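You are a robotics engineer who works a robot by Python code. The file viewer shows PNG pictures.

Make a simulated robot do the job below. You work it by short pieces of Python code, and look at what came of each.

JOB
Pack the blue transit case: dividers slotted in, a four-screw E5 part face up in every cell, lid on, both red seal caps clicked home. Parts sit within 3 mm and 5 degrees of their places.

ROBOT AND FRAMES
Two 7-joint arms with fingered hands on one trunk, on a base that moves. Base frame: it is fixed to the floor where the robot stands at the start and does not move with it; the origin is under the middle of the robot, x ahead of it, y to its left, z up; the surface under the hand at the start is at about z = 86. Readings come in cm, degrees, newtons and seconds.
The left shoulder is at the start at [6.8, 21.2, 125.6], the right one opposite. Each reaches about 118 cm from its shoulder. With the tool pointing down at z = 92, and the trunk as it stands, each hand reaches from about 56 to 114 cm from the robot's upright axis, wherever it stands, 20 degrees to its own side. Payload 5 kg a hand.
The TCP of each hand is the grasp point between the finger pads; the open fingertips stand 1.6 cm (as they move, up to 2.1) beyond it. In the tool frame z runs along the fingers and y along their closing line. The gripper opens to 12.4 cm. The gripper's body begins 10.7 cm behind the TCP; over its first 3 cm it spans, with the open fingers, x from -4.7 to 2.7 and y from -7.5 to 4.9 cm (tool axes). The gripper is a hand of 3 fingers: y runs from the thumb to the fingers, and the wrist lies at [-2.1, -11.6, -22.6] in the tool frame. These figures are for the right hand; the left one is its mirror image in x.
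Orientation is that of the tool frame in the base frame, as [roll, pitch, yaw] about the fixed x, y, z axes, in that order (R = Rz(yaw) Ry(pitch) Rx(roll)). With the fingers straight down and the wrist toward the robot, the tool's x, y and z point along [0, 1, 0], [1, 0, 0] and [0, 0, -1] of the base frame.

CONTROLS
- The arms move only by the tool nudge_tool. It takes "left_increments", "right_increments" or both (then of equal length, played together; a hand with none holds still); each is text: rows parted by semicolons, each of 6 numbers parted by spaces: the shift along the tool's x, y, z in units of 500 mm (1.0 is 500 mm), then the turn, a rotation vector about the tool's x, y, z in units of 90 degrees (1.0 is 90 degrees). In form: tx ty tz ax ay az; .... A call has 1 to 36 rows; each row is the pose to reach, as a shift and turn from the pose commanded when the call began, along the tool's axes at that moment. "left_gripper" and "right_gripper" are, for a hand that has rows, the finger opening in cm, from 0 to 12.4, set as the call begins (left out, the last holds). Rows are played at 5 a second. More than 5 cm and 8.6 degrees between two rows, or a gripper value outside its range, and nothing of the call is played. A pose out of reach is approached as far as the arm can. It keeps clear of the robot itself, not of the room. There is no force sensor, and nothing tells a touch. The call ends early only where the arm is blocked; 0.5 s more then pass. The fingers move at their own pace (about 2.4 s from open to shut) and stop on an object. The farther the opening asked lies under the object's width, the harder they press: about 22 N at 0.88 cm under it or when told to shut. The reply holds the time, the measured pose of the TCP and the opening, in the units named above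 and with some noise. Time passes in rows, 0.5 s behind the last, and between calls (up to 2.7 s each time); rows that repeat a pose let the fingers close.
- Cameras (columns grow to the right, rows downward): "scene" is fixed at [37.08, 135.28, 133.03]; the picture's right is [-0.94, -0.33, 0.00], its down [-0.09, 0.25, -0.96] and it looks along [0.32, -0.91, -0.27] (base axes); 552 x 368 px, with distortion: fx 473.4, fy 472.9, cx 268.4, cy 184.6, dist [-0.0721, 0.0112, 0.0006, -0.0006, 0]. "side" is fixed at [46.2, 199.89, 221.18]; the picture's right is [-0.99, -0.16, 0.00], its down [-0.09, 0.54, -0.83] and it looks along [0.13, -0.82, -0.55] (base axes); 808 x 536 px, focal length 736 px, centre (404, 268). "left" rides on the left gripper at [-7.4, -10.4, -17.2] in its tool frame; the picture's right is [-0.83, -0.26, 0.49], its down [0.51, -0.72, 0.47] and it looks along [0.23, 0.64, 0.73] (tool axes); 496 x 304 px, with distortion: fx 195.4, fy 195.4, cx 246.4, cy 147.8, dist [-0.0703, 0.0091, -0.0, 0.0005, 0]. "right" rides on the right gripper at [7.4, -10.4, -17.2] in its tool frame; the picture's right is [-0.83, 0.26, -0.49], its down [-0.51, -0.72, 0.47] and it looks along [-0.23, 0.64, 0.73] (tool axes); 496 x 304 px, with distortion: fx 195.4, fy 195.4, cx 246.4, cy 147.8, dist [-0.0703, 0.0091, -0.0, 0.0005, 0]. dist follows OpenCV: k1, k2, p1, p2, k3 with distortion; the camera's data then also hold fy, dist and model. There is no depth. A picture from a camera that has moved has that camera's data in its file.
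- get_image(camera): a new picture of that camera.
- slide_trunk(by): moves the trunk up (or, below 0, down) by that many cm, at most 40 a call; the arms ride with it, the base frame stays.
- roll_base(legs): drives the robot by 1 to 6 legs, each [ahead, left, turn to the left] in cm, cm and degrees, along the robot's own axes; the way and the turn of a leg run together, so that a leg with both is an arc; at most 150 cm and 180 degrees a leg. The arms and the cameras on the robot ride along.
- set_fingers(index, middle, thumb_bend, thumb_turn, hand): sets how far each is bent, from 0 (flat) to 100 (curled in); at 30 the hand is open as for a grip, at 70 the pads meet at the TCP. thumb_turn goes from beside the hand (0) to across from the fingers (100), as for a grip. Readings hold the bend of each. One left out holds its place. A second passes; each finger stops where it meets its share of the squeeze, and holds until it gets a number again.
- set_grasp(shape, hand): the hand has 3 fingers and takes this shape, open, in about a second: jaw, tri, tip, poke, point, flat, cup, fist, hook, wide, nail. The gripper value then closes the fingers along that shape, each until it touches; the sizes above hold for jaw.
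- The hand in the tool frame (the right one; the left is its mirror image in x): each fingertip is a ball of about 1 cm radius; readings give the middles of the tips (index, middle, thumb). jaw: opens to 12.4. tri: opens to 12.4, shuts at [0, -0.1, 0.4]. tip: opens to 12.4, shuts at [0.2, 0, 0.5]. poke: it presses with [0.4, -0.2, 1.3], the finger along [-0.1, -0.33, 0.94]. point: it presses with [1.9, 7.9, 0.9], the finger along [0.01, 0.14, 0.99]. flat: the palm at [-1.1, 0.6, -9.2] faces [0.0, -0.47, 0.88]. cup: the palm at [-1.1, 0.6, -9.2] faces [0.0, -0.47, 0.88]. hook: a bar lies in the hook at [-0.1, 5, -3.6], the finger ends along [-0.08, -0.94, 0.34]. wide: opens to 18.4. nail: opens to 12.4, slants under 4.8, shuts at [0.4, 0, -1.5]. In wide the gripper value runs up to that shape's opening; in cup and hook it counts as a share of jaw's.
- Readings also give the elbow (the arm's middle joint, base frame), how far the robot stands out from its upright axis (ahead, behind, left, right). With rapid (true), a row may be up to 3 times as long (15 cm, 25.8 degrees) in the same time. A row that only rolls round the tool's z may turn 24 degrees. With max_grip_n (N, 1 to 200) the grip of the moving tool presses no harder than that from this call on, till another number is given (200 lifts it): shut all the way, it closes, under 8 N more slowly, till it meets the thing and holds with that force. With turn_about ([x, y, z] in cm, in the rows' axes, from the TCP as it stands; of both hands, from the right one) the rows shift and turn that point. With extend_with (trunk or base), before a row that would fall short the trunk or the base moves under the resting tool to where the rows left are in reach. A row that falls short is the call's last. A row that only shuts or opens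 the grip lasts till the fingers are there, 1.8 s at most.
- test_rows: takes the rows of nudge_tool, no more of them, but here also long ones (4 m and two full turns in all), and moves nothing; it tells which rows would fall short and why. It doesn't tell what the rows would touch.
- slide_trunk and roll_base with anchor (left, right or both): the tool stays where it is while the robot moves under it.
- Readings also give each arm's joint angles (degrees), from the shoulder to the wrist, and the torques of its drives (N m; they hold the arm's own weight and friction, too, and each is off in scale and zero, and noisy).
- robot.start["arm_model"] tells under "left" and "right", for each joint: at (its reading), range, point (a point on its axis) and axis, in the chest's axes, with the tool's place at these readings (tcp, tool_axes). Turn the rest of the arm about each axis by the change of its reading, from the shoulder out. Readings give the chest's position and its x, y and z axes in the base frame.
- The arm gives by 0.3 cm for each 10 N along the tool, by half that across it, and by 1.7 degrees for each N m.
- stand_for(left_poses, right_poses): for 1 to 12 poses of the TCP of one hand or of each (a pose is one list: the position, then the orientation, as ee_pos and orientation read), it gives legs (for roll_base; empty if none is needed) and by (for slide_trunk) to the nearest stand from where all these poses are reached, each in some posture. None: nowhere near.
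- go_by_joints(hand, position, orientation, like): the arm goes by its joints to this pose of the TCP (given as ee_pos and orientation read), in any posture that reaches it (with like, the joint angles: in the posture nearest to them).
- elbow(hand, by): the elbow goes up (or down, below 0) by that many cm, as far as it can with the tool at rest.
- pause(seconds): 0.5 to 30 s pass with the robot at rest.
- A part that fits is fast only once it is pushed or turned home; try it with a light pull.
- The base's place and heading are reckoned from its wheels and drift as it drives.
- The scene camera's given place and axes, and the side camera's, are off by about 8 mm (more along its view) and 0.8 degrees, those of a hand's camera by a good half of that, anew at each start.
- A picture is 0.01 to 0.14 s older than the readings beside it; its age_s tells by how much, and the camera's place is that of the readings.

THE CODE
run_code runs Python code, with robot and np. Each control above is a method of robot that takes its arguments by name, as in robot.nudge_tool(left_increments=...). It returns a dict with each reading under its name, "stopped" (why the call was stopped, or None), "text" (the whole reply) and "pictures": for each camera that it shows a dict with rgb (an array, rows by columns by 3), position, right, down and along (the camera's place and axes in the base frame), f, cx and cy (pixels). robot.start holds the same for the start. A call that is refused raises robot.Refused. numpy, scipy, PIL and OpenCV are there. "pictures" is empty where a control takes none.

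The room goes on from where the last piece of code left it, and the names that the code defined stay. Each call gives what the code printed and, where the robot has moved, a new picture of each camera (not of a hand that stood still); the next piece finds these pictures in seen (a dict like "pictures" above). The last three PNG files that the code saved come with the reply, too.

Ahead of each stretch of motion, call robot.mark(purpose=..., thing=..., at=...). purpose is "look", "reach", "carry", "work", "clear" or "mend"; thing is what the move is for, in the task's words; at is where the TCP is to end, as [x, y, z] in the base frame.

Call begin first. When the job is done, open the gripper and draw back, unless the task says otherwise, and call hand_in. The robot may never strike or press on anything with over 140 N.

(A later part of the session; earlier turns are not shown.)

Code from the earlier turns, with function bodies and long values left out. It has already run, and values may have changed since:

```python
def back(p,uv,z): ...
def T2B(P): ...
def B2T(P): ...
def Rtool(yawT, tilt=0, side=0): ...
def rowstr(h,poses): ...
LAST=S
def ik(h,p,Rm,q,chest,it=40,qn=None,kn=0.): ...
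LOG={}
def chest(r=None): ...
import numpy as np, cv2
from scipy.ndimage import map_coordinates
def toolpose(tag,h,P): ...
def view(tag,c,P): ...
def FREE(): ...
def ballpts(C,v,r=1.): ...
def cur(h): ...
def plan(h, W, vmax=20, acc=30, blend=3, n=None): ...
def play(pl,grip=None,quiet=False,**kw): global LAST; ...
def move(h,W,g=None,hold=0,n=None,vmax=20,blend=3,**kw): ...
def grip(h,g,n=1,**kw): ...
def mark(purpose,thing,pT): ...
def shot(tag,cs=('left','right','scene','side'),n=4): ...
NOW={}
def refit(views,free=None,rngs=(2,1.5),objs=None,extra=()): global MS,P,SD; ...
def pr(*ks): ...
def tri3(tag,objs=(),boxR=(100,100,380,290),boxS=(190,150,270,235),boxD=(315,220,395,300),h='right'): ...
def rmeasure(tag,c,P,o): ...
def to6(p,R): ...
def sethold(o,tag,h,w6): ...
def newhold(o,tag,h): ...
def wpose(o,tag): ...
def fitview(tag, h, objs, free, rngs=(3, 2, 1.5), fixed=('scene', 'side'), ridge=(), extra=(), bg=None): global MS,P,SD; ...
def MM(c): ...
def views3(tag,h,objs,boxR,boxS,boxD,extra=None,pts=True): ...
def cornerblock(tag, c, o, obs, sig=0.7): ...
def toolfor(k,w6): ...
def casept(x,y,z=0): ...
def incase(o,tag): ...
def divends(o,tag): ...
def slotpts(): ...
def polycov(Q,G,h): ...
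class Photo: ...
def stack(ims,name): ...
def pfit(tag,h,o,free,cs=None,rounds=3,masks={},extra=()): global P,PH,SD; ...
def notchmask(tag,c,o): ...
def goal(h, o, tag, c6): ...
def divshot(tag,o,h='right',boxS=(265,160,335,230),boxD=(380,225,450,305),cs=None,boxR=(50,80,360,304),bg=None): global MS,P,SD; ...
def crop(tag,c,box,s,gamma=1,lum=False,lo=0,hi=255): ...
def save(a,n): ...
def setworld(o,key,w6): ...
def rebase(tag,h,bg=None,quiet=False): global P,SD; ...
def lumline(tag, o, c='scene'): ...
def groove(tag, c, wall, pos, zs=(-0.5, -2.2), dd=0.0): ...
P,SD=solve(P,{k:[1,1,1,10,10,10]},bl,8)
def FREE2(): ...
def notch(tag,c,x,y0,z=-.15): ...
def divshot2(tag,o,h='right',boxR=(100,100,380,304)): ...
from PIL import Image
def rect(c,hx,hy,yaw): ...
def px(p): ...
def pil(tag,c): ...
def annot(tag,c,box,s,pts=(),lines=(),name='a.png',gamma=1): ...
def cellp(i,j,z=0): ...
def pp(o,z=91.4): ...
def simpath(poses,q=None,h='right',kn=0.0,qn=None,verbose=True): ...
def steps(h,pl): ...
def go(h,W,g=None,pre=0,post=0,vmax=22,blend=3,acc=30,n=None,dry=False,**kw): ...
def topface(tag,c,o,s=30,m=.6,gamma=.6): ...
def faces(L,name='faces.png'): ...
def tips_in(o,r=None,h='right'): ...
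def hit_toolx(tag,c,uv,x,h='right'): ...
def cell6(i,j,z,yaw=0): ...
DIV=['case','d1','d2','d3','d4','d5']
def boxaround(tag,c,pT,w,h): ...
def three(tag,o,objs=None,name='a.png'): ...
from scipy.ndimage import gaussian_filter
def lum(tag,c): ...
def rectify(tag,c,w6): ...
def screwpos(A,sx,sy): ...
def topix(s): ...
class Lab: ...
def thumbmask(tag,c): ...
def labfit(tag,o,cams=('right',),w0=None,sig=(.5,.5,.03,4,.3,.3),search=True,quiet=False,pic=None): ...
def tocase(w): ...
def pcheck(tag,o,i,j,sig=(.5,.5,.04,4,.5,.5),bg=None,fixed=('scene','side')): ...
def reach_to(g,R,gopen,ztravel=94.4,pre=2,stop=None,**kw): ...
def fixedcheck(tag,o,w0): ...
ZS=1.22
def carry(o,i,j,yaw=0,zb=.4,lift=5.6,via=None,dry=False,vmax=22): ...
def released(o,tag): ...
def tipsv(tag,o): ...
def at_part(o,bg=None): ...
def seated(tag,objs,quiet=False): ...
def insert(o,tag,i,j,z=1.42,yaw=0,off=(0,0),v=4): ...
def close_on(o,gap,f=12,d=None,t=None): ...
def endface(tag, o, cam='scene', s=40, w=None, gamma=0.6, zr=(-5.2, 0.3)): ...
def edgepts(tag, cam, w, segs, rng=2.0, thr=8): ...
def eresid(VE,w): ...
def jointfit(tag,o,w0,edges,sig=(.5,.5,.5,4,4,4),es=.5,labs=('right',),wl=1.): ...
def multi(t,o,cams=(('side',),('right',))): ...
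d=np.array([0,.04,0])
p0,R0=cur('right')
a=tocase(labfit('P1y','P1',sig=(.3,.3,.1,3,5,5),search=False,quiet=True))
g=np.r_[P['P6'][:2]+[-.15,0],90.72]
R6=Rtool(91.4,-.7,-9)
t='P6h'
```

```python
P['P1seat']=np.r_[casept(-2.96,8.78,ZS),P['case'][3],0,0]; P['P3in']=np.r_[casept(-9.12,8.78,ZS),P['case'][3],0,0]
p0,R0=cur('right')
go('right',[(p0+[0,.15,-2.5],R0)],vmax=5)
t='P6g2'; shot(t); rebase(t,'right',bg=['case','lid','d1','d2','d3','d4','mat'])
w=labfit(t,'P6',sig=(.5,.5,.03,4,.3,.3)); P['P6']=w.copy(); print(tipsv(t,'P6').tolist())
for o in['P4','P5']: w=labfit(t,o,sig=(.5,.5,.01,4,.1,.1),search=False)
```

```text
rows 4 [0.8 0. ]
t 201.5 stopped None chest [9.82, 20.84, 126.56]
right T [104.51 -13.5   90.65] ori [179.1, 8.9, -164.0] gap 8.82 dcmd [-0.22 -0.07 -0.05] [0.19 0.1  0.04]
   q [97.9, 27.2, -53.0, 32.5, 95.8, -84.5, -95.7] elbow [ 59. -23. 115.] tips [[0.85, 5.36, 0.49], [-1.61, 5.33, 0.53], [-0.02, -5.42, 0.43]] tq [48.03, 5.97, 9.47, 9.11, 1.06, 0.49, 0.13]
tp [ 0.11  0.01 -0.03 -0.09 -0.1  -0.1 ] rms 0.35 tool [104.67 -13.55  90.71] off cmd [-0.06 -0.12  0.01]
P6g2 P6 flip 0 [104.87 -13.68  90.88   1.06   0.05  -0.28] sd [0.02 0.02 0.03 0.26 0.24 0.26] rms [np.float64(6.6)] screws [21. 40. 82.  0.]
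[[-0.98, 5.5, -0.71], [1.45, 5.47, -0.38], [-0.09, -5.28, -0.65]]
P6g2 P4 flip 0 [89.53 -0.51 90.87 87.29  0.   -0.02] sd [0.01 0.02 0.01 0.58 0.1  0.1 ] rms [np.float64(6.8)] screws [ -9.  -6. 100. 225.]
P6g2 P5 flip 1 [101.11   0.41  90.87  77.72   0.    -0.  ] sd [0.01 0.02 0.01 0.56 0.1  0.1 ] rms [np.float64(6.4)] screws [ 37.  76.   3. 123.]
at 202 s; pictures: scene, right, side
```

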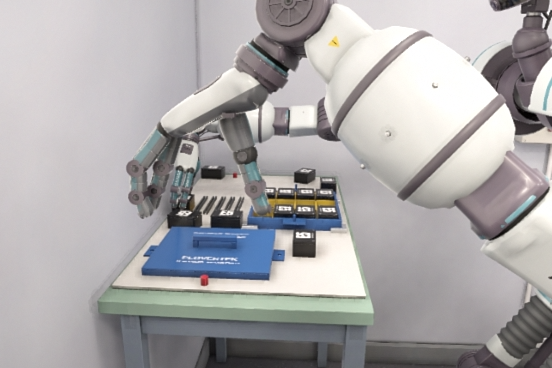

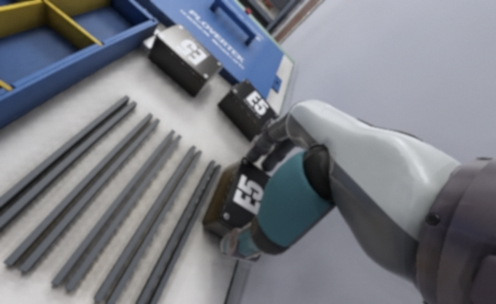

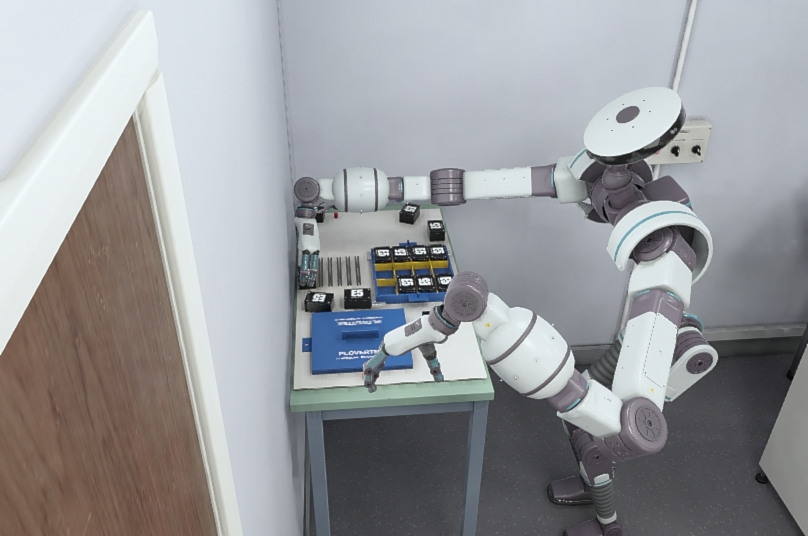

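```python
def close_on(o,gap,f=16,d=None,t=None,bg=None):
    p0,R0=cur('right'); mark('reach','E5 part',p0)
    if d is None: grip('right',gap,max_grip_n=f)
    else: play({'right':[(T2B(p0+np.array(d)),R0)]*4},{'right':gap},max_grip_n=f)
    t=t or o+'k'; assert t not in LOG; shot(t)
    if bg: rebase(t,'right',bg=bg)
    w0=np.array(P[o]); w0[2]=90.87; w0[4:]=0; w=labfit(t,o,w0=w0,sig=(.5,.5,.03,4,.5,.5),search=True); P[o]=w.copy(); sethold(o,t,'right',w)
    T=tipsv(t,o); print('tips',T.tolist(),'hold',P[NOW[o]].round(2)); return LAST['right_finger_gap'],T
gap,T=close_on('P6',6.7,bg=['case','lid','d1','d2','d3','d4','mat'])
assert 7.3<gap<8.15 and T[:,2].max()<-.25
BIAS=np.array([.05,.0,.03])
carry('P6',3,1,yaw=0,lift=5.7,zb=.4)
c=pcheck('P6c','P6',3,1,fixed=(),sig=(.5,.5,.03,4,.5,.5))
seated('P6c',['P12','P1','P3']); three('P6c','P6')
```

```text
t 202.6 stopped None chest [9.82, 20.83, 126.56]
right T [104.51 -13.52  90.64] ori [179.1, 8.9, -164.0] gap 7.6 dcmd [-0.22 -0.09 -0.06] [0.19 0.1  0.04]
   q [97.9, 27.2, -53.0, 32.5, 95.8, -84.5, -95.7] elbow [ 59. -23. 115.] tips [[0.89, 4.81, 0.5], [-1.59, 4.88, 0.5], [-0.07, -4.82, 0.43]] tq [49.32, 5.49, 9.35, 9.02, 1.28, 0.26, 0.03]
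tp [ 0.11  0.01 -0.02 -0.09 -0.08 -0.1 ] rms 0.34 tool [104.66 -13.56  90.7 ] off cmd [-0.07 -0.13  0.  ]
P6k P6 flip 0 [104.85 -13.5   90.88   1.07   0.14  -0.62] sd [0.02 0.02 0.03 0.26 0.3  0.36] rms [np.float64(6.8)] screws [39. 39. 79.  0.]
tips [[-1.02, 4.75, -0.74], [1.43, 4.83, -0.38], [-0.04, -4.87, -0.64]] hold [  0.06  -0.22   0.14 -90.18  -0.65   8.35]
rows 13 [4.3 0.3]
t 205.5 stopped None chest [9.98, 20.82, 126.44]
right T [80.08 -4.49 94.28] ori [179.2, 8.2, -165.5] gap 7.53 dcmd [-0.01  0.15 -0.02] [ 0.17  0.15 -0.11]
   q [80.3, 54.9, -52.6, 101.0, 97.6, -71.2, -56.3] elbow [ 43. -41. 110.] tips [[0.85, 4.7, 0.51], [-1.59, 4.88, 0.5], [0.06, -4.98, 0.43]] tq [32.61, 13.48, 19.6, 5.54, 0.91, 1.34, 0.07]
tp [ 0.12 -0.03  0.07 -0.08 -0.19 -0.14] rms 0.49 tool [80.17 -4.56 94.36] off cmd [0.09 0.08 0.07]
P6c P6 flip 0 [80.41 -4.54 94.54 -0.12  0.11 -0.11] sd [0.02 0.02 0.03 0.25 0.31 0.38] rms [np.float64(8.4)] screws [ 81.   1. 129.   0.]
top off cell [0.18 0.04] bottom off [0.18 0.04] z top 4.52 bottom 0.5 ang [ 0.1  0.1 -0.1]

   P12 (2, 1) off [ 0.02 -0.04] yaw 0.3 px 2583 rms 6.6
   P1 (1, 1) off [0.11 0.09] yaw -0.5 px 3278 rms 7.4
   P3 (0, 1) off [0.04 0.04] yaw 0.5 px 3942 rms 7.2
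at 206 s; pictures: scene, right, side, a.png
```

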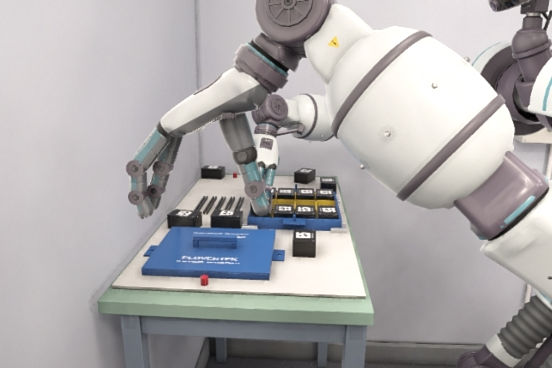

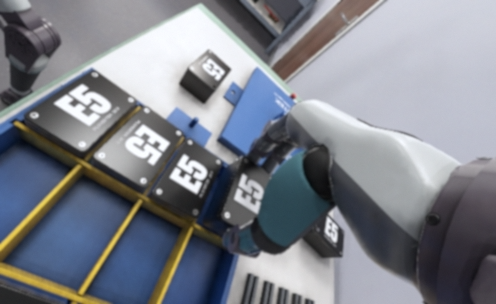

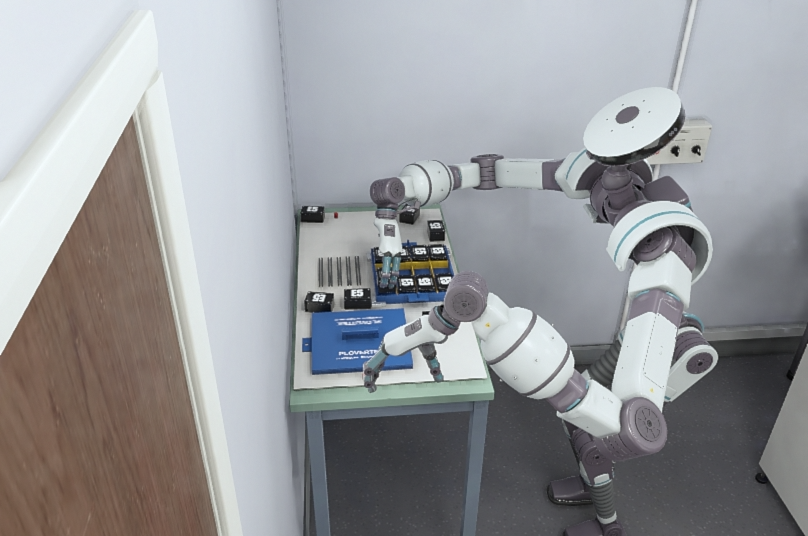

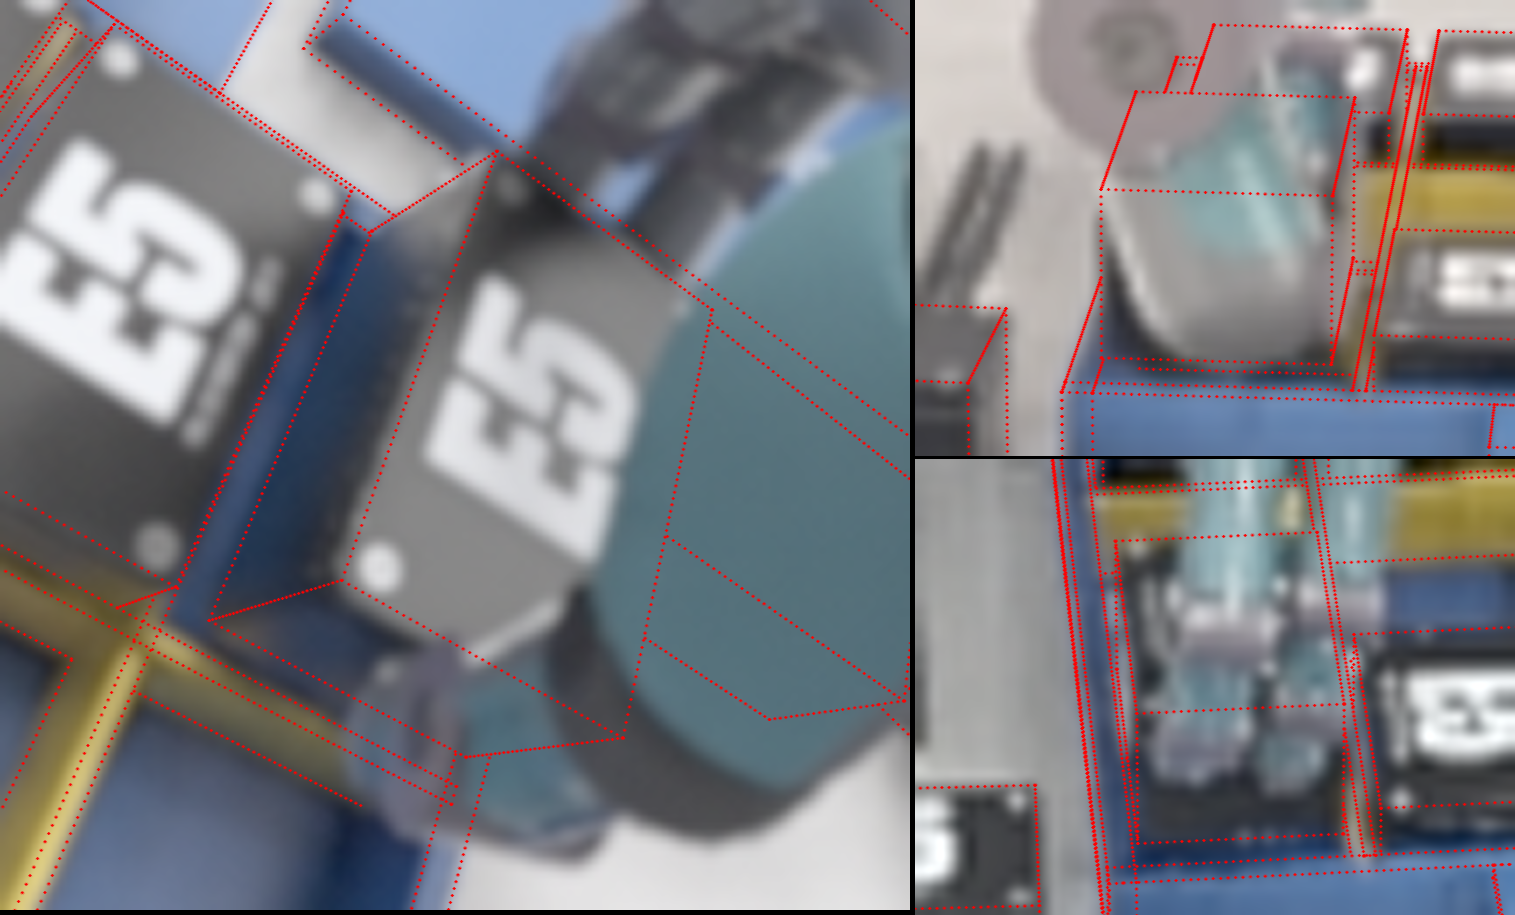

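```python
def dip(o,t,i,j,d,depth):
    p0,R0=cur('right'); d=np.r_[d,0]; h0=P[NOW[o]].copy()
    n=max(2,int(np.ceil(depth/.4))); zs=np.r_[.05,np.linspace(.05,depth,n+1)[1:]]
    play({'right':[(T2B(p0+d-[0,0,z]),R0) for z in zs]})
    c=pcheck(t,o,i,j,fixed=(),sig=(.5,.5,.04,4,2,2)); print('hold change',(P[NOW[o]]-h0).round(2)); return c,P[NOW[o]]-h0
c,dh=dip('P6','P6c2',3,1,[-.13,-.02],1.1)
```

```text
t 206.8 stopped None chest [9.97, 20.83, 126.44]
right T [79.88 -4.58 93.31] ori [179.3, 8.2, -165.4] gap 7.53 dcmd [-0.08  0.08  0.11] [ 0.07  0.15 -0.03]
   q [79.4, 54.9, -52.7, 101.1, 97.0, -70.5, -56.6] elbow [ 42. -41. 110.] tips [[0.85, 4.7, 0.51], [-1.59, 4.88, 0.5], [0.06, -4.98, 0.43]] tq [32.49, 14.46, 19.57, 5.13, 0.96, 1.33, 0.02]
tp [ 0.09  0.08  0.   -0.01 -0.13 -0.05] rms 0.59 tool [79.95 -4.49 93.27] off cmd [-0.01  0.16  0.07]
P6c2 P6 flip 0 [80.2  -4.48 93.43  0.07  0.16 -0.16] sd [0.02 0.03 0.04 0.26 0.43 0.58] rms [np.float64(8.4)] screws [114.  -5. 128.   0.]
top off cell [-0.04  0.1 ] bottom off [-0.03  0.11] z top 3.41 bottom -0.61 ang [ 0.3  0.2 -0.2]

hold change [ 0.   -0.01 -0.    0.09  0.1  -0.15]
at 207 s; pictures: scene, right, side
```

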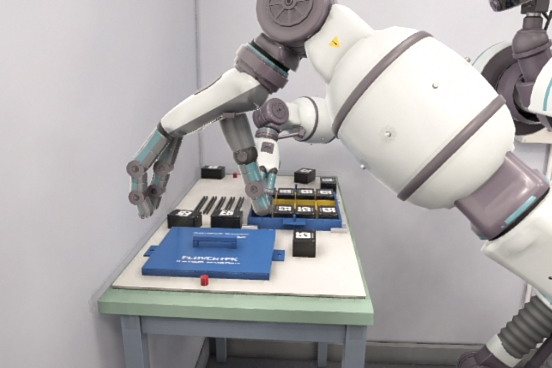

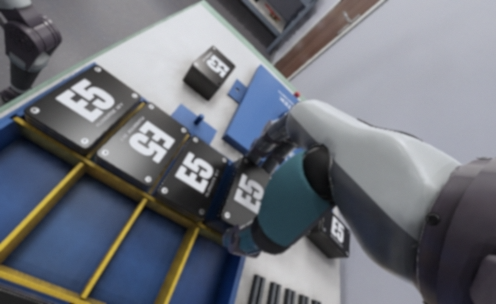

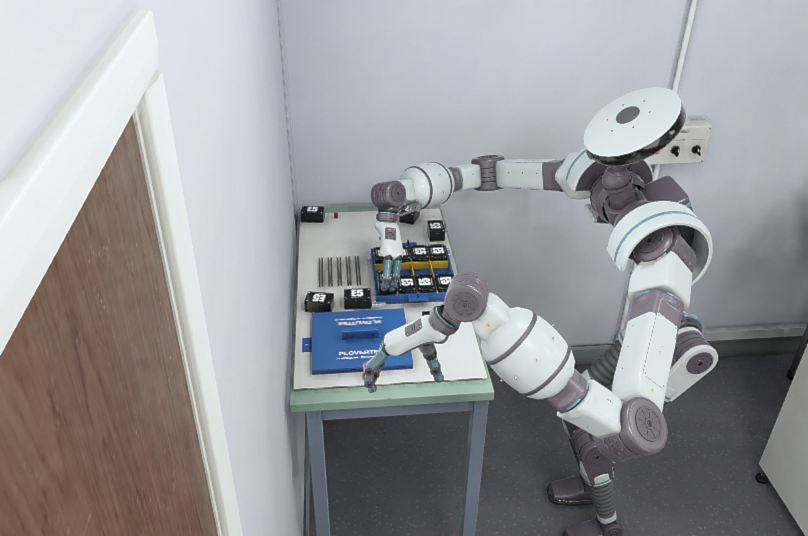

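```python
p0,R0=cur('right')
go('right',[(p0+[.04,-.1,-1.52],R0)],vmax=3)
h0=P[NOW['P6']].copy(); c=pcheck('P6in','P6',3,1,fixed=(),sig=(.5,.5,.04,4,2,2)); print((P[NOW['P6']]-h0).round(2))
# side wall / table edge from the hand pictures
for t in['P11g2','P13l']:
    L=[([u,v,z],[u+25,v,z]) for u,v,z in[(80,-62.5,86.5),(80,-60,86.5)]]+[([109.7,-62.5,86.5],[109.7,-62.5,120]),([109.7,-62.5,86.5],[109.7,-20,86.5])]
    annot(t,'right',(180,0,496,304),3,lines=L,name='w_'+t+'.png',gamma=.8)
```

```text
rows 3 [0.5 0. ]
t 207.7 stopped None chest [9.93, 20.84, 126.45]
right T [80.01 -4.74 91.78] ori [179.2, 8.2, -165.5] gap 7.53 dcmd [0.01 0.02 0.1 ] [ 0.17  0.15 -0.11]
   q [78.2, 54.9, -52.8, 100.5, 96.8, -69.7, -57.8] elbow [ 42. -41. 109.] tips [[0.85, 4.7, 0.51], [-1.59, 4.88, 0.5], [0.06, -4.98, 0.43]] tq [30.62, 14.01, 18.09, 6.17, 0.75, 1.36, 0.05]
tp [ 0.05  0.12 -0.04 -0.21  0.18 -0.1 ] rms 0.46 tool [80.04 -4.69 91.78] off cmd [0.04 0.07 0.1 ]
P6in P6 flip 0 [80.29 -4.66 91.94 -0.03  0.07  0.07] sd [0.02 0.03 0.04 0.26 0.43 0.59] rms [np.float64(8.6)] screws [127.  -8. 128.   0.]
top off cell [ 0.06 -0.09] bottom off [ 0.05 -0.08] z top 1.92 bottom -2.1 ang [0.2 0.1 0.1]

[ 0.01 -0.   -0.01 -0.01 -0.01 -0.04]
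at 208 s; pictures: scene, right, side, w_P11g2.png, w_P13l.png
```

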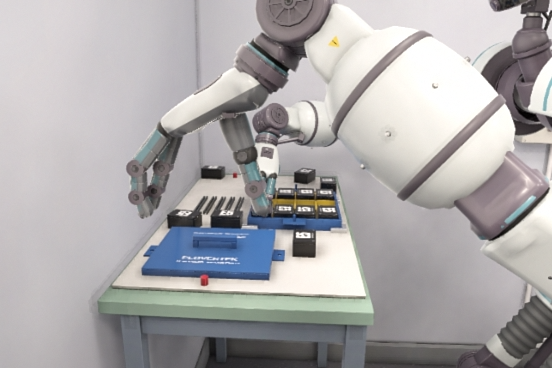

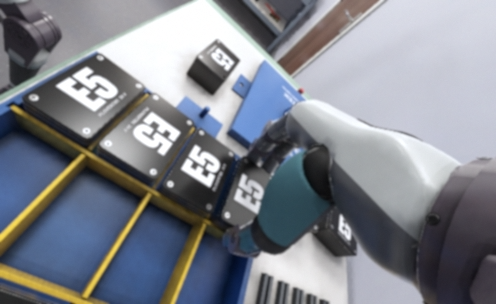

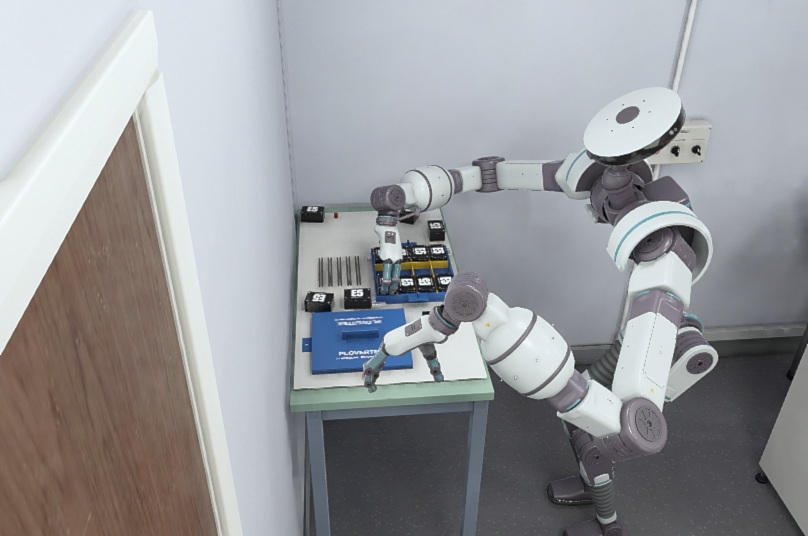

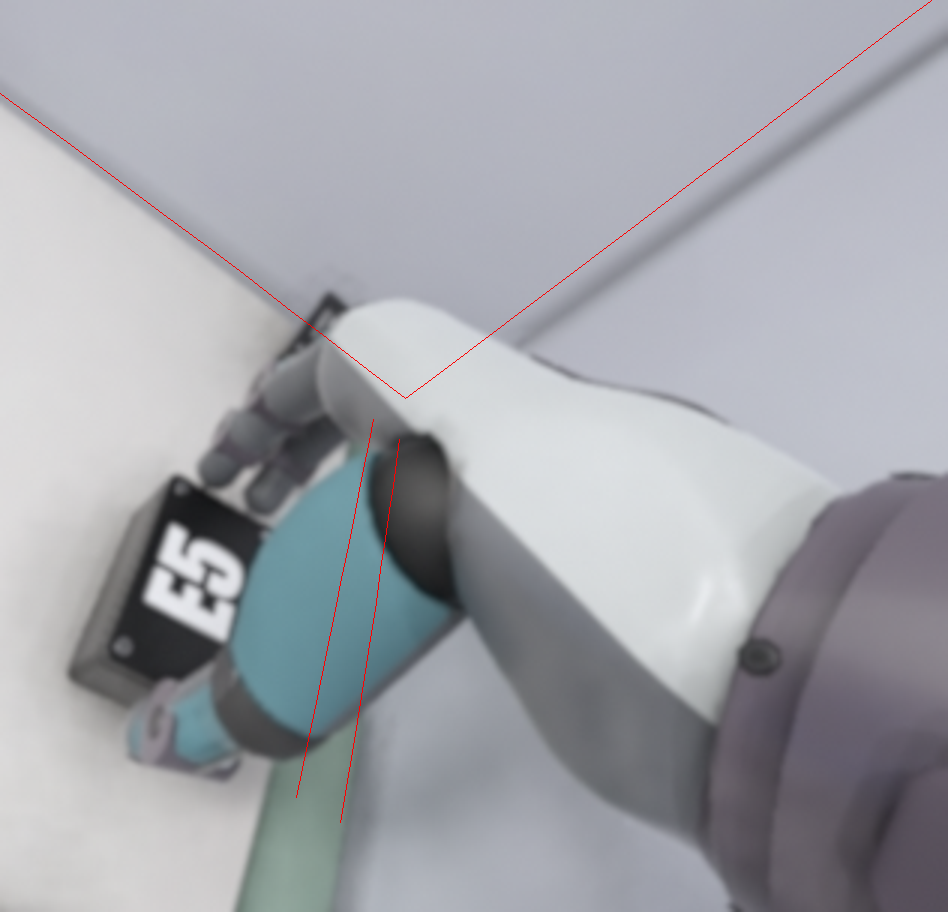

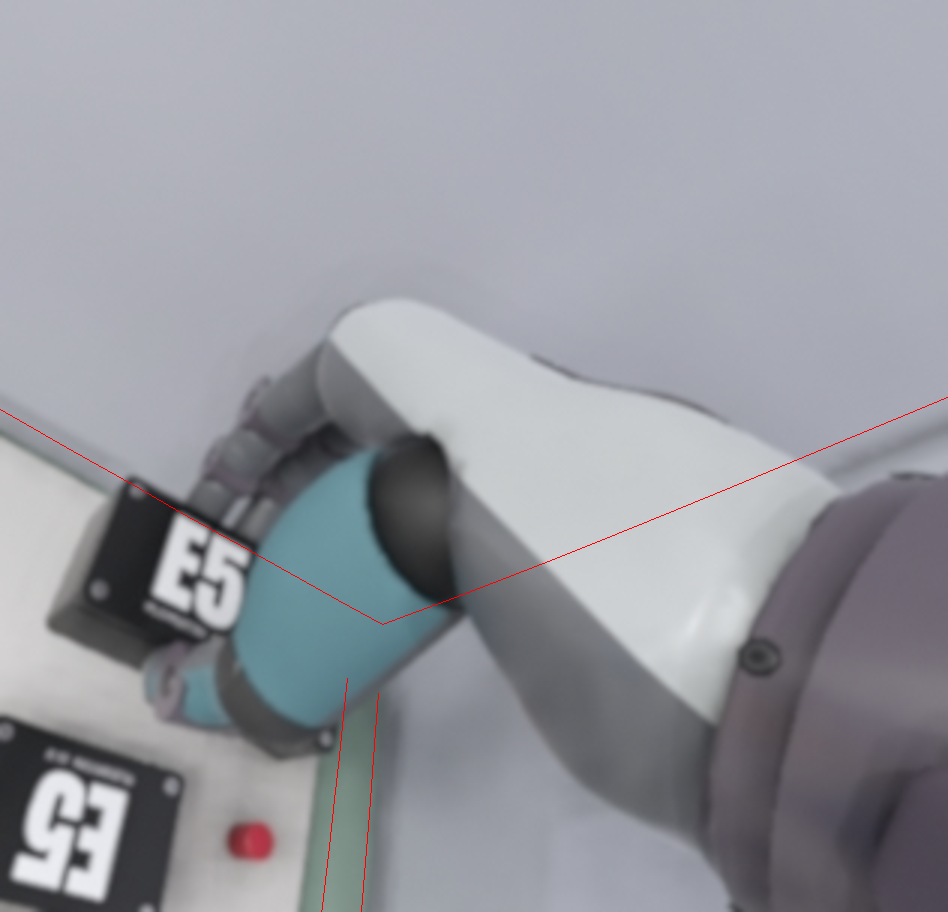

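```python
rows=[]
for t,c,uvs in[('P11g2','right',[(180+560/3,320/3),(180+900/3,68/3)]),('P13l','right',[(180+930/3,440/3),(180+860/3,468/3)]),('P12h','right',[(440,131),(490,107)]),('P8g2','scene',[(196.5,25),(198,70)]),('P8g2','side',[(281,40),(290,150)])]:
    V=view(t,c,P); I=lum(t,c)
    for uv in uvs:
        uv=np.array(uv,float); ax=np.array([0,1.]) if c=='right' else np.array([1.,0]); ds=np.arange(-5,5.01,.1)
        pr_=map_coordinates(gaussian_filter(I,1),[uv[1]+ds*ax[1],uv[0]+ds*ax[0]],order=3); uv=uv+ax*ds[pr_.argmin()]
        d=np.ravel(back(V,uv[None],60))-V['position']; d=d[:2]/np.linalg.norm(d[:2]); n=np.array([-d[1],d[0]]); rows.append((n,n@V['position'][:2])); print(t,c,uv,V['position'][:2],d)
A=np.array([r[0] for r in rows]); b=np.array([r[1] for r in rows]); x=np.linalg.lstsq(A,b,rcond=None)[0]; print(x,A@x-b)
```

```text
P11g2 right [366.67 103.97] [ 72.46 -44.33] [ 0.88 -0.47]
P11g2 right [480.    23.07] [ 72.46 -44.33] [-0.88  0.47]
P13l right [490.   143.97] [ 90.13 -37.55] [ 0.59 -0.8 ]
P13l right [466.67 153.4 ] [ 90.13 -37.55] [ 0.59 -0.8 ]
P12h right [440.  128.6] [ 81.41 -38.13] [ 0.74 -0.68]
P12h right [490.  104.4] [ 81.41 -38.13] [-0.73  0.68]
P8g2 scene [196.  25.] [ 70.09 121.13] [-0.21  0.98]
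P8g2 scene [197.2  70. ] [ 70.09 121.13] [ 0.21 -0.98]
P8g2 side [279.9  40. ] [ 95.09 181.71] [ 0.06 -1.  ]
P8g2 side [289.2 150. ] [ 95.09 181.71] [ 0.06 -1.  ]
[110.25 -64.69] [-0.11  0.01  0.05  0.08 -0.   -0.03 -0.04  0.02 -0.11 -0.01]
at 208 s; pictures: none, as the robot has not moved
```

```python
R14=Rtool(-97.8,-.7,12); xdir=np.array([np.cos(np.radians(-7.8)),np.sin(np.radians(-7.8))])
g=np.r_[P['P14'][:2]-.8*xdir,90.7]
p0,R0=cur('right')
W=[(p0+[0,0,1.6],R0,7),(np.r_[p0[:2],95.0],R0),(np.array([89,-27,95.5]),Rtool(0,-.7,4)),(np.array([98.5,-49.5,95.2]),Rtool(-88,-.7,12)),(np.r_[g[:2],94.4],R14),(np.r_[g[:2],93.3],R14,6)]
pl=go('right',W,pre=2,blend=2.5,dry=True)
def clear(pl):
    q=np.array(LAST['right_joint angles']); out=[]
    for p,R in pl:
        q,e,pts=ik('right',p,R.as_matrix(),q,chest(),it=15)
        cam=B2T(p+R.apply([7.75,-11.4,-18.3])); pip=B2T(p+R.apply([-1.6,8.5,-4.2])); wr=B2T(pts[5])
        out.append([e,cam[0]+1.9,pip[0],pip[1],wr[0]+5,wr[1]-5,B2T(pts[3])[1],B2T(pts[3])[2],q[4],q[5],q[6]])
    out=np.array(out); print('max',out.max(0).round(1)); print('min',out.min(0).round(1))
clear(pl)
print(robot.test_rows(right_increments=rowstr('right',pl))['text'])
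```

```text
rows 35 [2.2 7.8]
[[ 80.    -4.76  91.68]
 [ 80.    -4.76  91.68]
 [ 80.    -4.76  92.56]
 [ 80.03  -4.84  94.55]
 [ 80.45  -5.88  95.03]
 [ 80.98  -7.19  95.05]
 [ 81.71  -8.98  95.09]
 [ 82.48 -10.88  95.14]
 [ 83.25 -12.79  95.18]
 [ 84.02 -14.7   95.22]
 [ 84.79 -16.6   95.27]
 [ 85.56 -18.51  95.31]
 [ 86.34 -20.42  95.35]
 [ 87.1  -22.31  95.39]
 [ 87.78 -23.98  95.43]
 [ 88.33 -25.34  95.46]
 [ 88.78 -26.44  95.49]
 [ 89.22 -27.51  95.49]
 [ 89.69 -28.64  95.48]
 [ 90.35 -30.19  95.46]
 [ 91.17 -32.13  95.43]
 [ 92.   -34.1   95.41]
 [ 92.83 -36.07  95.38]
 [ 93.66 -38.03  95.35]
 [ 94.49 -40.    95.33]
 [ 95.32 -41.97  95.3 ]
 [ 96.15 -43.94  95.27]
 [ 96.93 -45.78  95.25]
 [ 97.57 -47.3   95.23]
 [ 98.09 -48.53  95.21]
 [ 98.9  -49.86  95.1 ]
 [100.26 -51.58  94.83]
 [101.58 -53.12  94.51]
 [102.34 -54.03  93.95]
 [102.36 -54.04  93.3 ]]
max [  0.  109.6  98.8   3.7 102.3 -21.6 -31.7 114.6  97.4 -56.   94.8]
min [  0.   70.8  81.  -62.1  81.1 -46.4 -46.2 109.1  21.2 -87.8 -57.9]
right hand would fall short: row 32 (row 32: the arm is stretched; short by 1.5 cm and 225.0 degrees; another posture of the arm reaches the last pose; with extend_with the robot looks for a place from which the rows are in reach)
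right fingertips at the last pose, as now bent (base frame): [[114.2, -30.9, 93.1], [111.8, -31.3, 92.5], [112.2, -21.3, 92.9]]
at 208 s; pictures: scene, side
```

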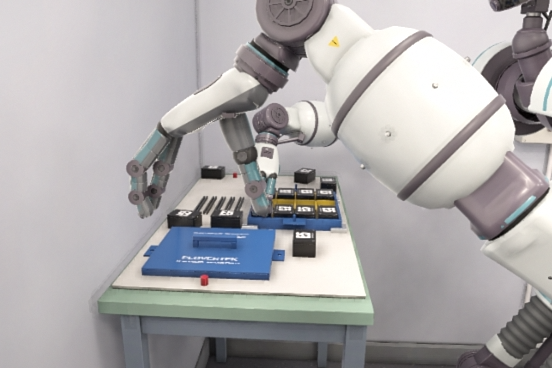

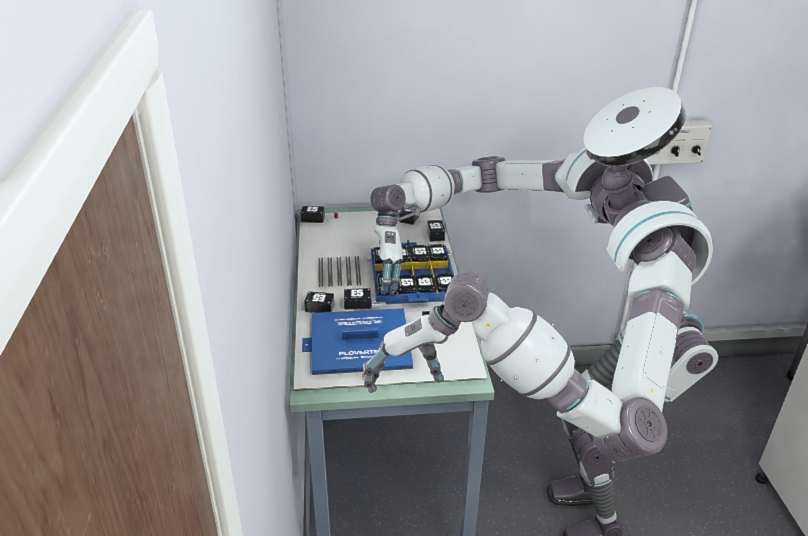

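```python
if 'rowstr0' not in globals(): rowstr0=rowstr
def rowstr(h,poses):
    A=np.array([[float(x) for x in r.split()] for r in rowstr0(h,poses).split(';') if r.strip()]); prev=np.zeros(3)
    for r in A:
        v=r[3:]; n=np.linalg.norm(v)
        if n>1e-6:
            alt=v*(1-4/n)
            if np.linalg.norm(alt-prev)<np.linalg.norm(v-prev): r[3:]=alt
        prev=r[3:].copy()
    return '; '.join(' '.join('%.5f'%x for x in r) for r in A)
s=rowstr('right',pl); print(s.split(';')[-6:])
print(robot.test_rows(right_increments=s)['text'])
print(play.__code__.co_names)
```

```text
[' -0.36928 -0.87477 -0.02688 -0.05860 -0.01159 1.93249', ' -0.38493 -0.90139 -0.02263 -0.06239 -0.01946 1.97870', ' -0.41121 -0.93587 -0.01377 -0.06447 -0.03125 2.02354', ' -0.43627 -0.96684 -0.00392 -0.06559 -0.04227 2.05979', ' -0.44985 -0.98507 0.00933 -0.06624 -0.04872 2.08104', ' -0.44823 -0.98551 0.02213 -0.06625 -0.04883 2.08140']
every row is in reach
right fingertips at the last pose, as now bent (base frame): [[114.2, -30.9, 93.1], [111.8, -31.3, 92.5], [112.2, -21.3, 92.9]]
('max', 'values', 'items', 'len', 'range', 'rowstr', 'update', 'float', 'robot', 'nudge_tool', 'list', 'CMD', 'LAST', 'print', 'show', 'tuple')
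at 208 s; pictures: scene, side
```

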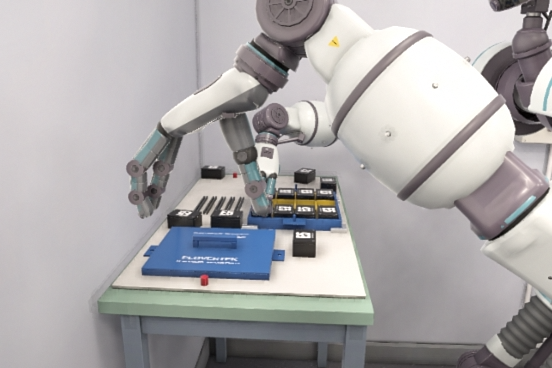

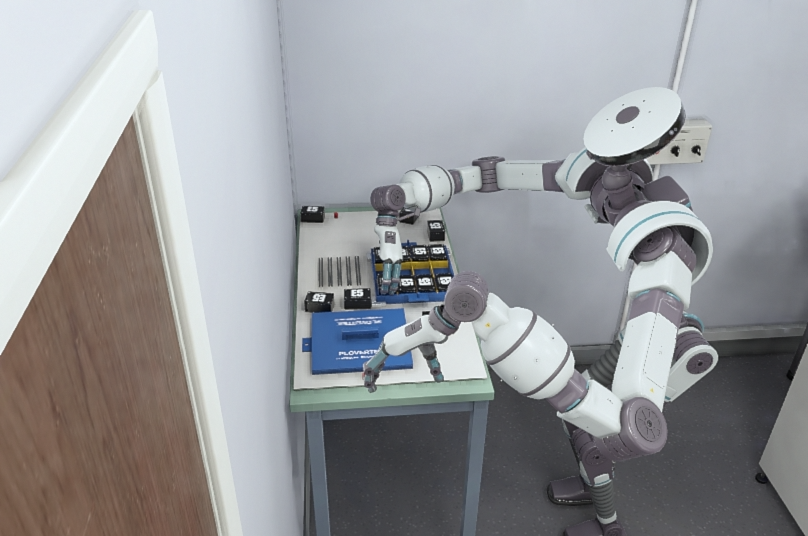

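```python
ims=[]
for t in['P3g2','P1v']:
    tp,tR=toolpose(t,'right',P); c=tp+tR@[7.75,-11.4,-18.3]
    ims.append(annot(t,'side',boxaround(t,'side',c,44,44),18,pts=[tp+tR@np.array([x,-11.4,z]) for x in(7,8,9,10) for z in(-16,-18,-20,-22)],name=None,gamma=.8))
im=Image.new('RGB',(1590,792)); [im.paste(a,(i*798,0)) for i,a in enumerate(ims)]; im.save('a.png')
```

```text
at 208 s; pictures: a.png
```

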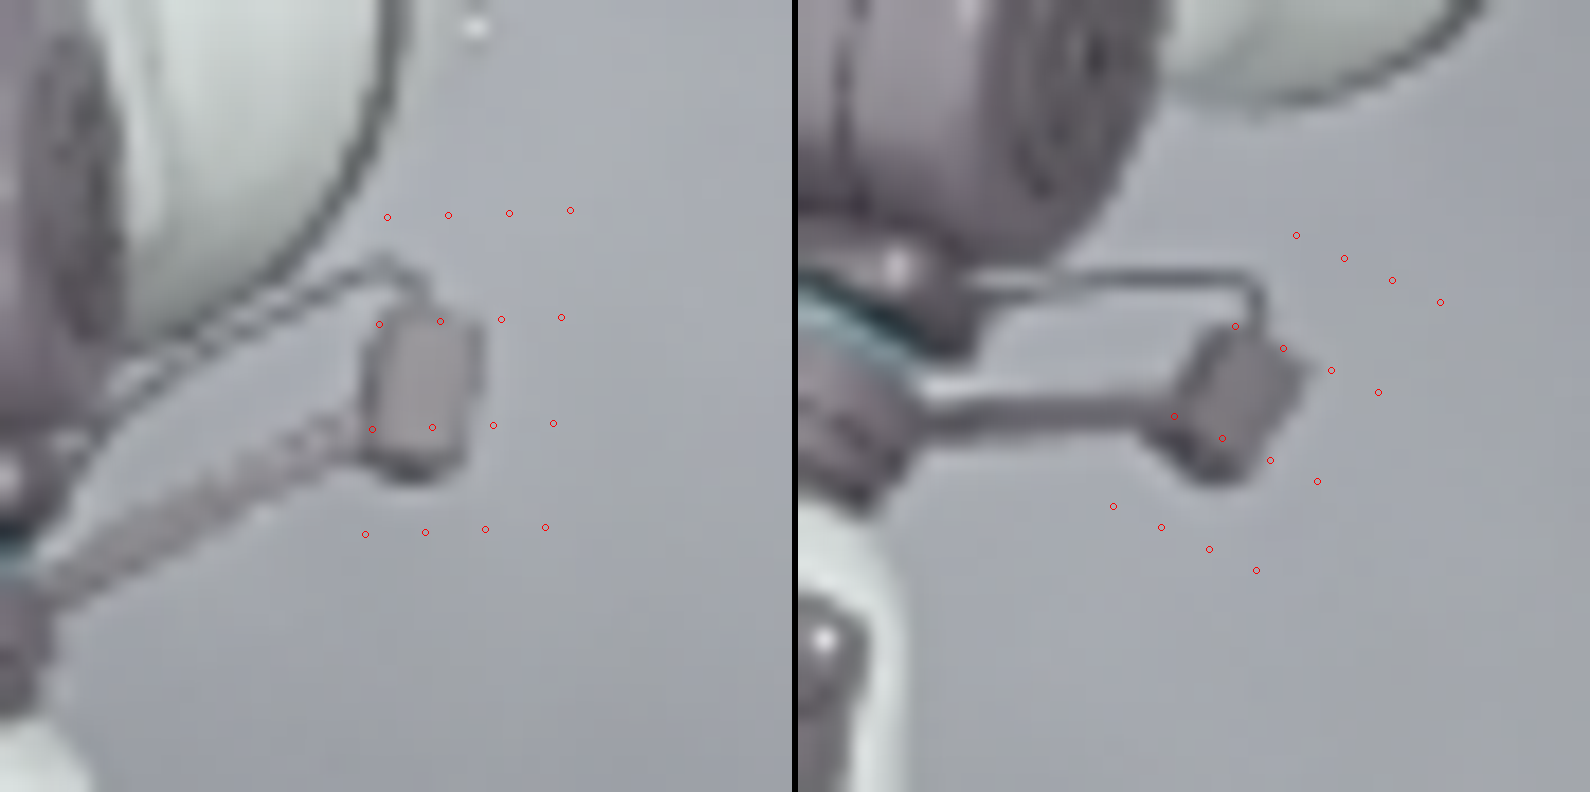

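```python
released('P6','P6in')
R14=Rtool(-97.8,-.7,11); g=np.r_[P['P14'][:2]-.75*xdir,90.7]
p0,R0=cur('right')
W=[(p0+[0,0,1.6],R0,7),(np.r_[p0[:2],95.0],R0),(np.array([89,-27,95.5]),Rtool(0,-.7,4)),(np.array([98.5,-49.5,95.2]),Rtool(-88,-.7,11)),(np.r_[g[:2],94.4],R14),(np.r_[g[:2],93.3],R14,6)]
mark('reach','E5 part',g)
go('right',W,g=8.8,pre=2,blend=2.5)
t='P14h'; shot(t); w=labfit(t,'P14',sig=(.5,.5,.03,4,.3,.3),pic='a.png'); P['P14']=w.copy(); print(tipsv(t,'P14').tolist())
for o in['P6']:
    print(o,[tocase(labfit(t,o,cams=(c,),sig=(.5,.05,.5,.01,.01,.01),search=False,quiet=True))[:3].round(2).tolist() for c in('side',)])
```

```text
rows 35 [2.2 7.8]
t 216.1 stopped None chest [9.86, 20.74, 126.53]
right T [102.27 -53.98  93.15] ori [179.5, -10.8, 7.0] gap 8.79 dcmd [-0.14  0.07 -0.15] [0.23 0.17 0.  ]
   q [95.9, 38.5, -48.7, 34.9, 20.3, -82.3, 93.4] elbow [ 54. -31. 115.] tips [[0.85, 5.4, 0.58], [-1.63, 5.35, 0.54], [0.01, -5.52, 0.42]] tq [44.38, 11.33, 7.47, 9.79, -1.41, 0.75, 0.01]
P14h P14 flip 0 [103.15 -54.09  90.86  81.79  -0.06  -0.08] sd [0.01 0.01 0.03 0.24 0.28 0.25] rms [np.float64(4.4)] screws [59.  0. 75. 92.]
[[-5.33, -0.12, 1.94], [-5.3, 2.32, 1.51], [5.58, 0.82, 1.83]]
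P6 [[9.07, 8.69, 1.27]]
at 216 s; pictures: scene, right, side
```

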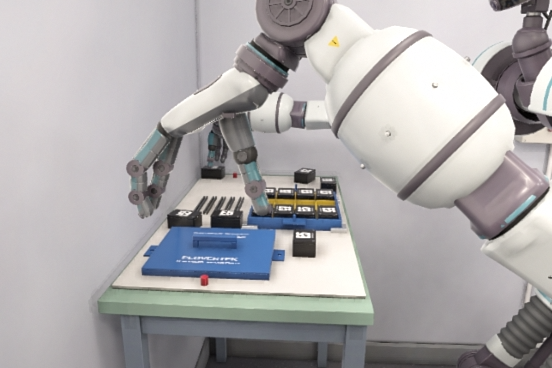

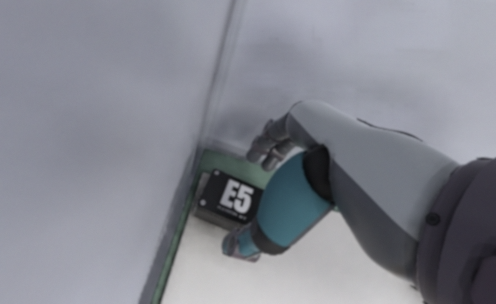

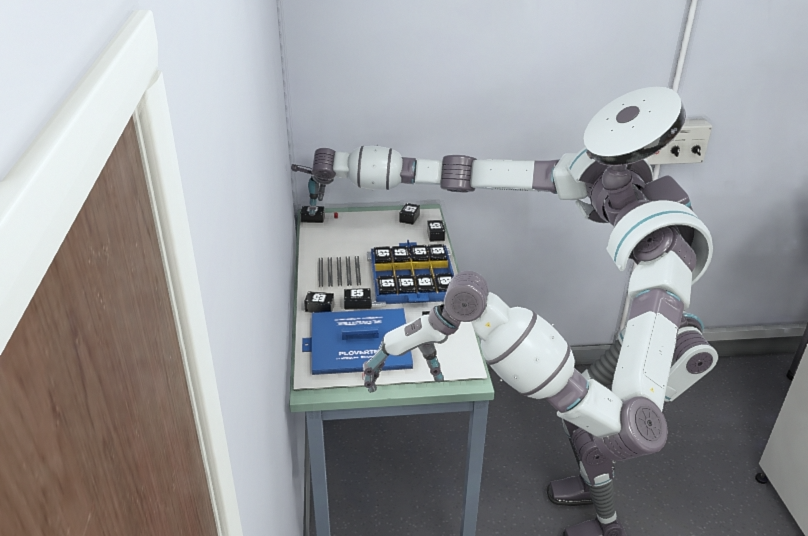

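```python
p0,R0=cur('right')
go('right',[(p0+[0,-.1,-2.42],R0)],g=6.3,vmax=4)
t='P14g2'; shot(t); w=labfit(t,'P14',sig=(.5,.5,.03,4,.3,.3)); P['P14']=w.copy(); print(tipsv(t,'P14').tolist())
```

```text
rows 4 [0.7 0. ]
t 217.4 stopped None chest [9.86, 20.74, 126.5]
right T [102.35 -54.    90.78] ori [179.4, -10.8, 7.1] gap 6.42 dcmd [-0.06  0.15 -0.1 ] [0.14 0.18 0.09]
   q [95.1, 37.4, -48.5, 32.4, 19.9, -79.8, 93.7] elbow [ 55. -30. 114.] tips [[0.84, 3.96, 0.5], [-1.5, 4.15, 0.48], [0.03, -4.31, 0.42]] tq [44.58, 11.8, 7.27, 9.79, -1.41, 0.73, 0.07]
P14g2 P14 flip 0 [103.2  -54.04  90.86  82.06  -0.08  -0.08] sd [0.01 0.02 0.03 0.24 0.27 0.24] rms [np.float64(4.4)] screws [ 0.  0. 64. 79.]
[[-3.95, -0.19, -0.38], [-4.16, 2.11, -0.8], [4.31, 0.66, -0.54]]
at 217 s; pictures: scene, right, side
```

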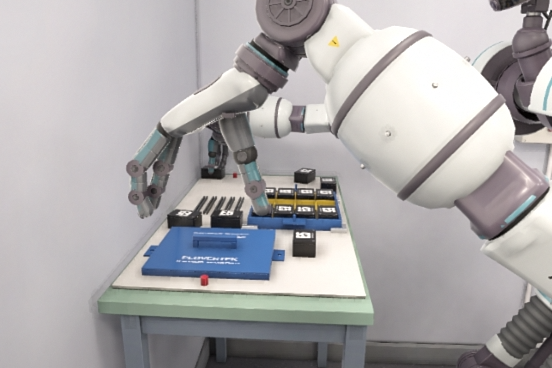

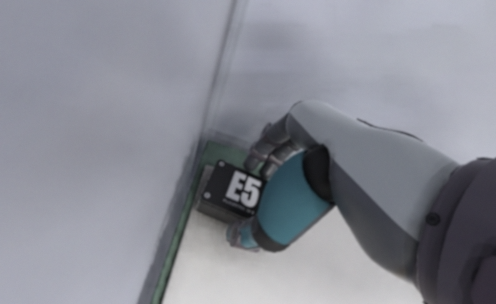

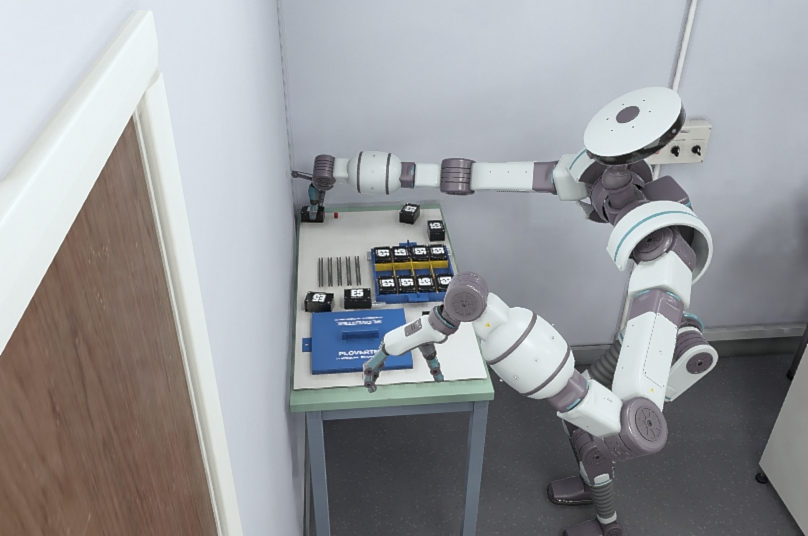

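```python
gap,T=close_on('P14',4.0)
assert 4.6<gap<5.4 and T[:,2].max()<-.25
BIAS=np.array([.03,.0,.03])
pl=carry('P14',3,0,yaw=180,lift=5.7,zb=.45,dry=True); clear(pl)
```

```text
t 218.7 stopped None chest [9.84, 20.73, 126.5]
right T [102.33 -54.03  90.81] ori [179.4, -10.8, 7.1] gap 4.78 dcmd [-0.08  0.12 -0.07] [0.14 0.18 0.09]
   q [95.0, 37.5, -48.5, 32.5, 19.8, -79.8, 93.7] elbow [ 55. -30. 114.] tips [[0.81, 3.36, 0.52], [-1.49, 3.31, 0.56], [-0.01, -3.73, 0.42]] tq [43.87, 11.06, 7.87, 9.26, -1.38, 0.63, -0.05]
P14k P14 flip 0 [103.19 -53.97  90.87  82.23   0.06  -0.17] sd [0.01 0.02 0.03 0.25 0.4  0.33] rms [np.float64(4.9)] screws [ 0.  0. 67. 81.]
tips [[-3.45, -0.17, -0.39], [-3.41, 2.08, -0.86], [3.64, 0.67, -0.53]] hold [ -0.09   0.73  -0.07 179.85  10.93  -0.71]
rows 20 [3.6 7.6]
[[102.41 -54.15  91.73]
 [102.41 -54.15  93.69]
 [102.36 -54.05  96.17]
 [101.37 -52.26  96.58]
 [ 99.95 -49.69  96.58]
 [ 98.25 -46.61  96.58]
 [ 96.54 -43.5   96.58]
 [ 94.82 -40.39  96.58]
 [ 93.11 -37.28  96.58]
 [ 91.39 -34.17  96.58]
 [ 89.68 -31.06  96.58]
 [ 87.96 -27.95  96.58]
 [ 86.25 -24.85  96.58]
 [ 84.55 -21.77  96.58]
 [ 83.06 -19.07  96.58]
 [ 81.85 -16.88  96.58]
 [ 80.91 -15.16  96.58]
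 [ 80.32 -14.09  95.98]
 [ 80.32 -14.09  94.97]
 [ 80.32 -14.09  94.45]]
max [  0.  110.   98.9 -16.5 102.7 -25.4 -30.5 115.7  57.  -61.7  93.6]
min [  0.   70.6  88.8 -62.2  73.4 -46.5 -46.9 111.   19.8 -88.1  48.4]
at 219 s; pictures: scene, right, side
```

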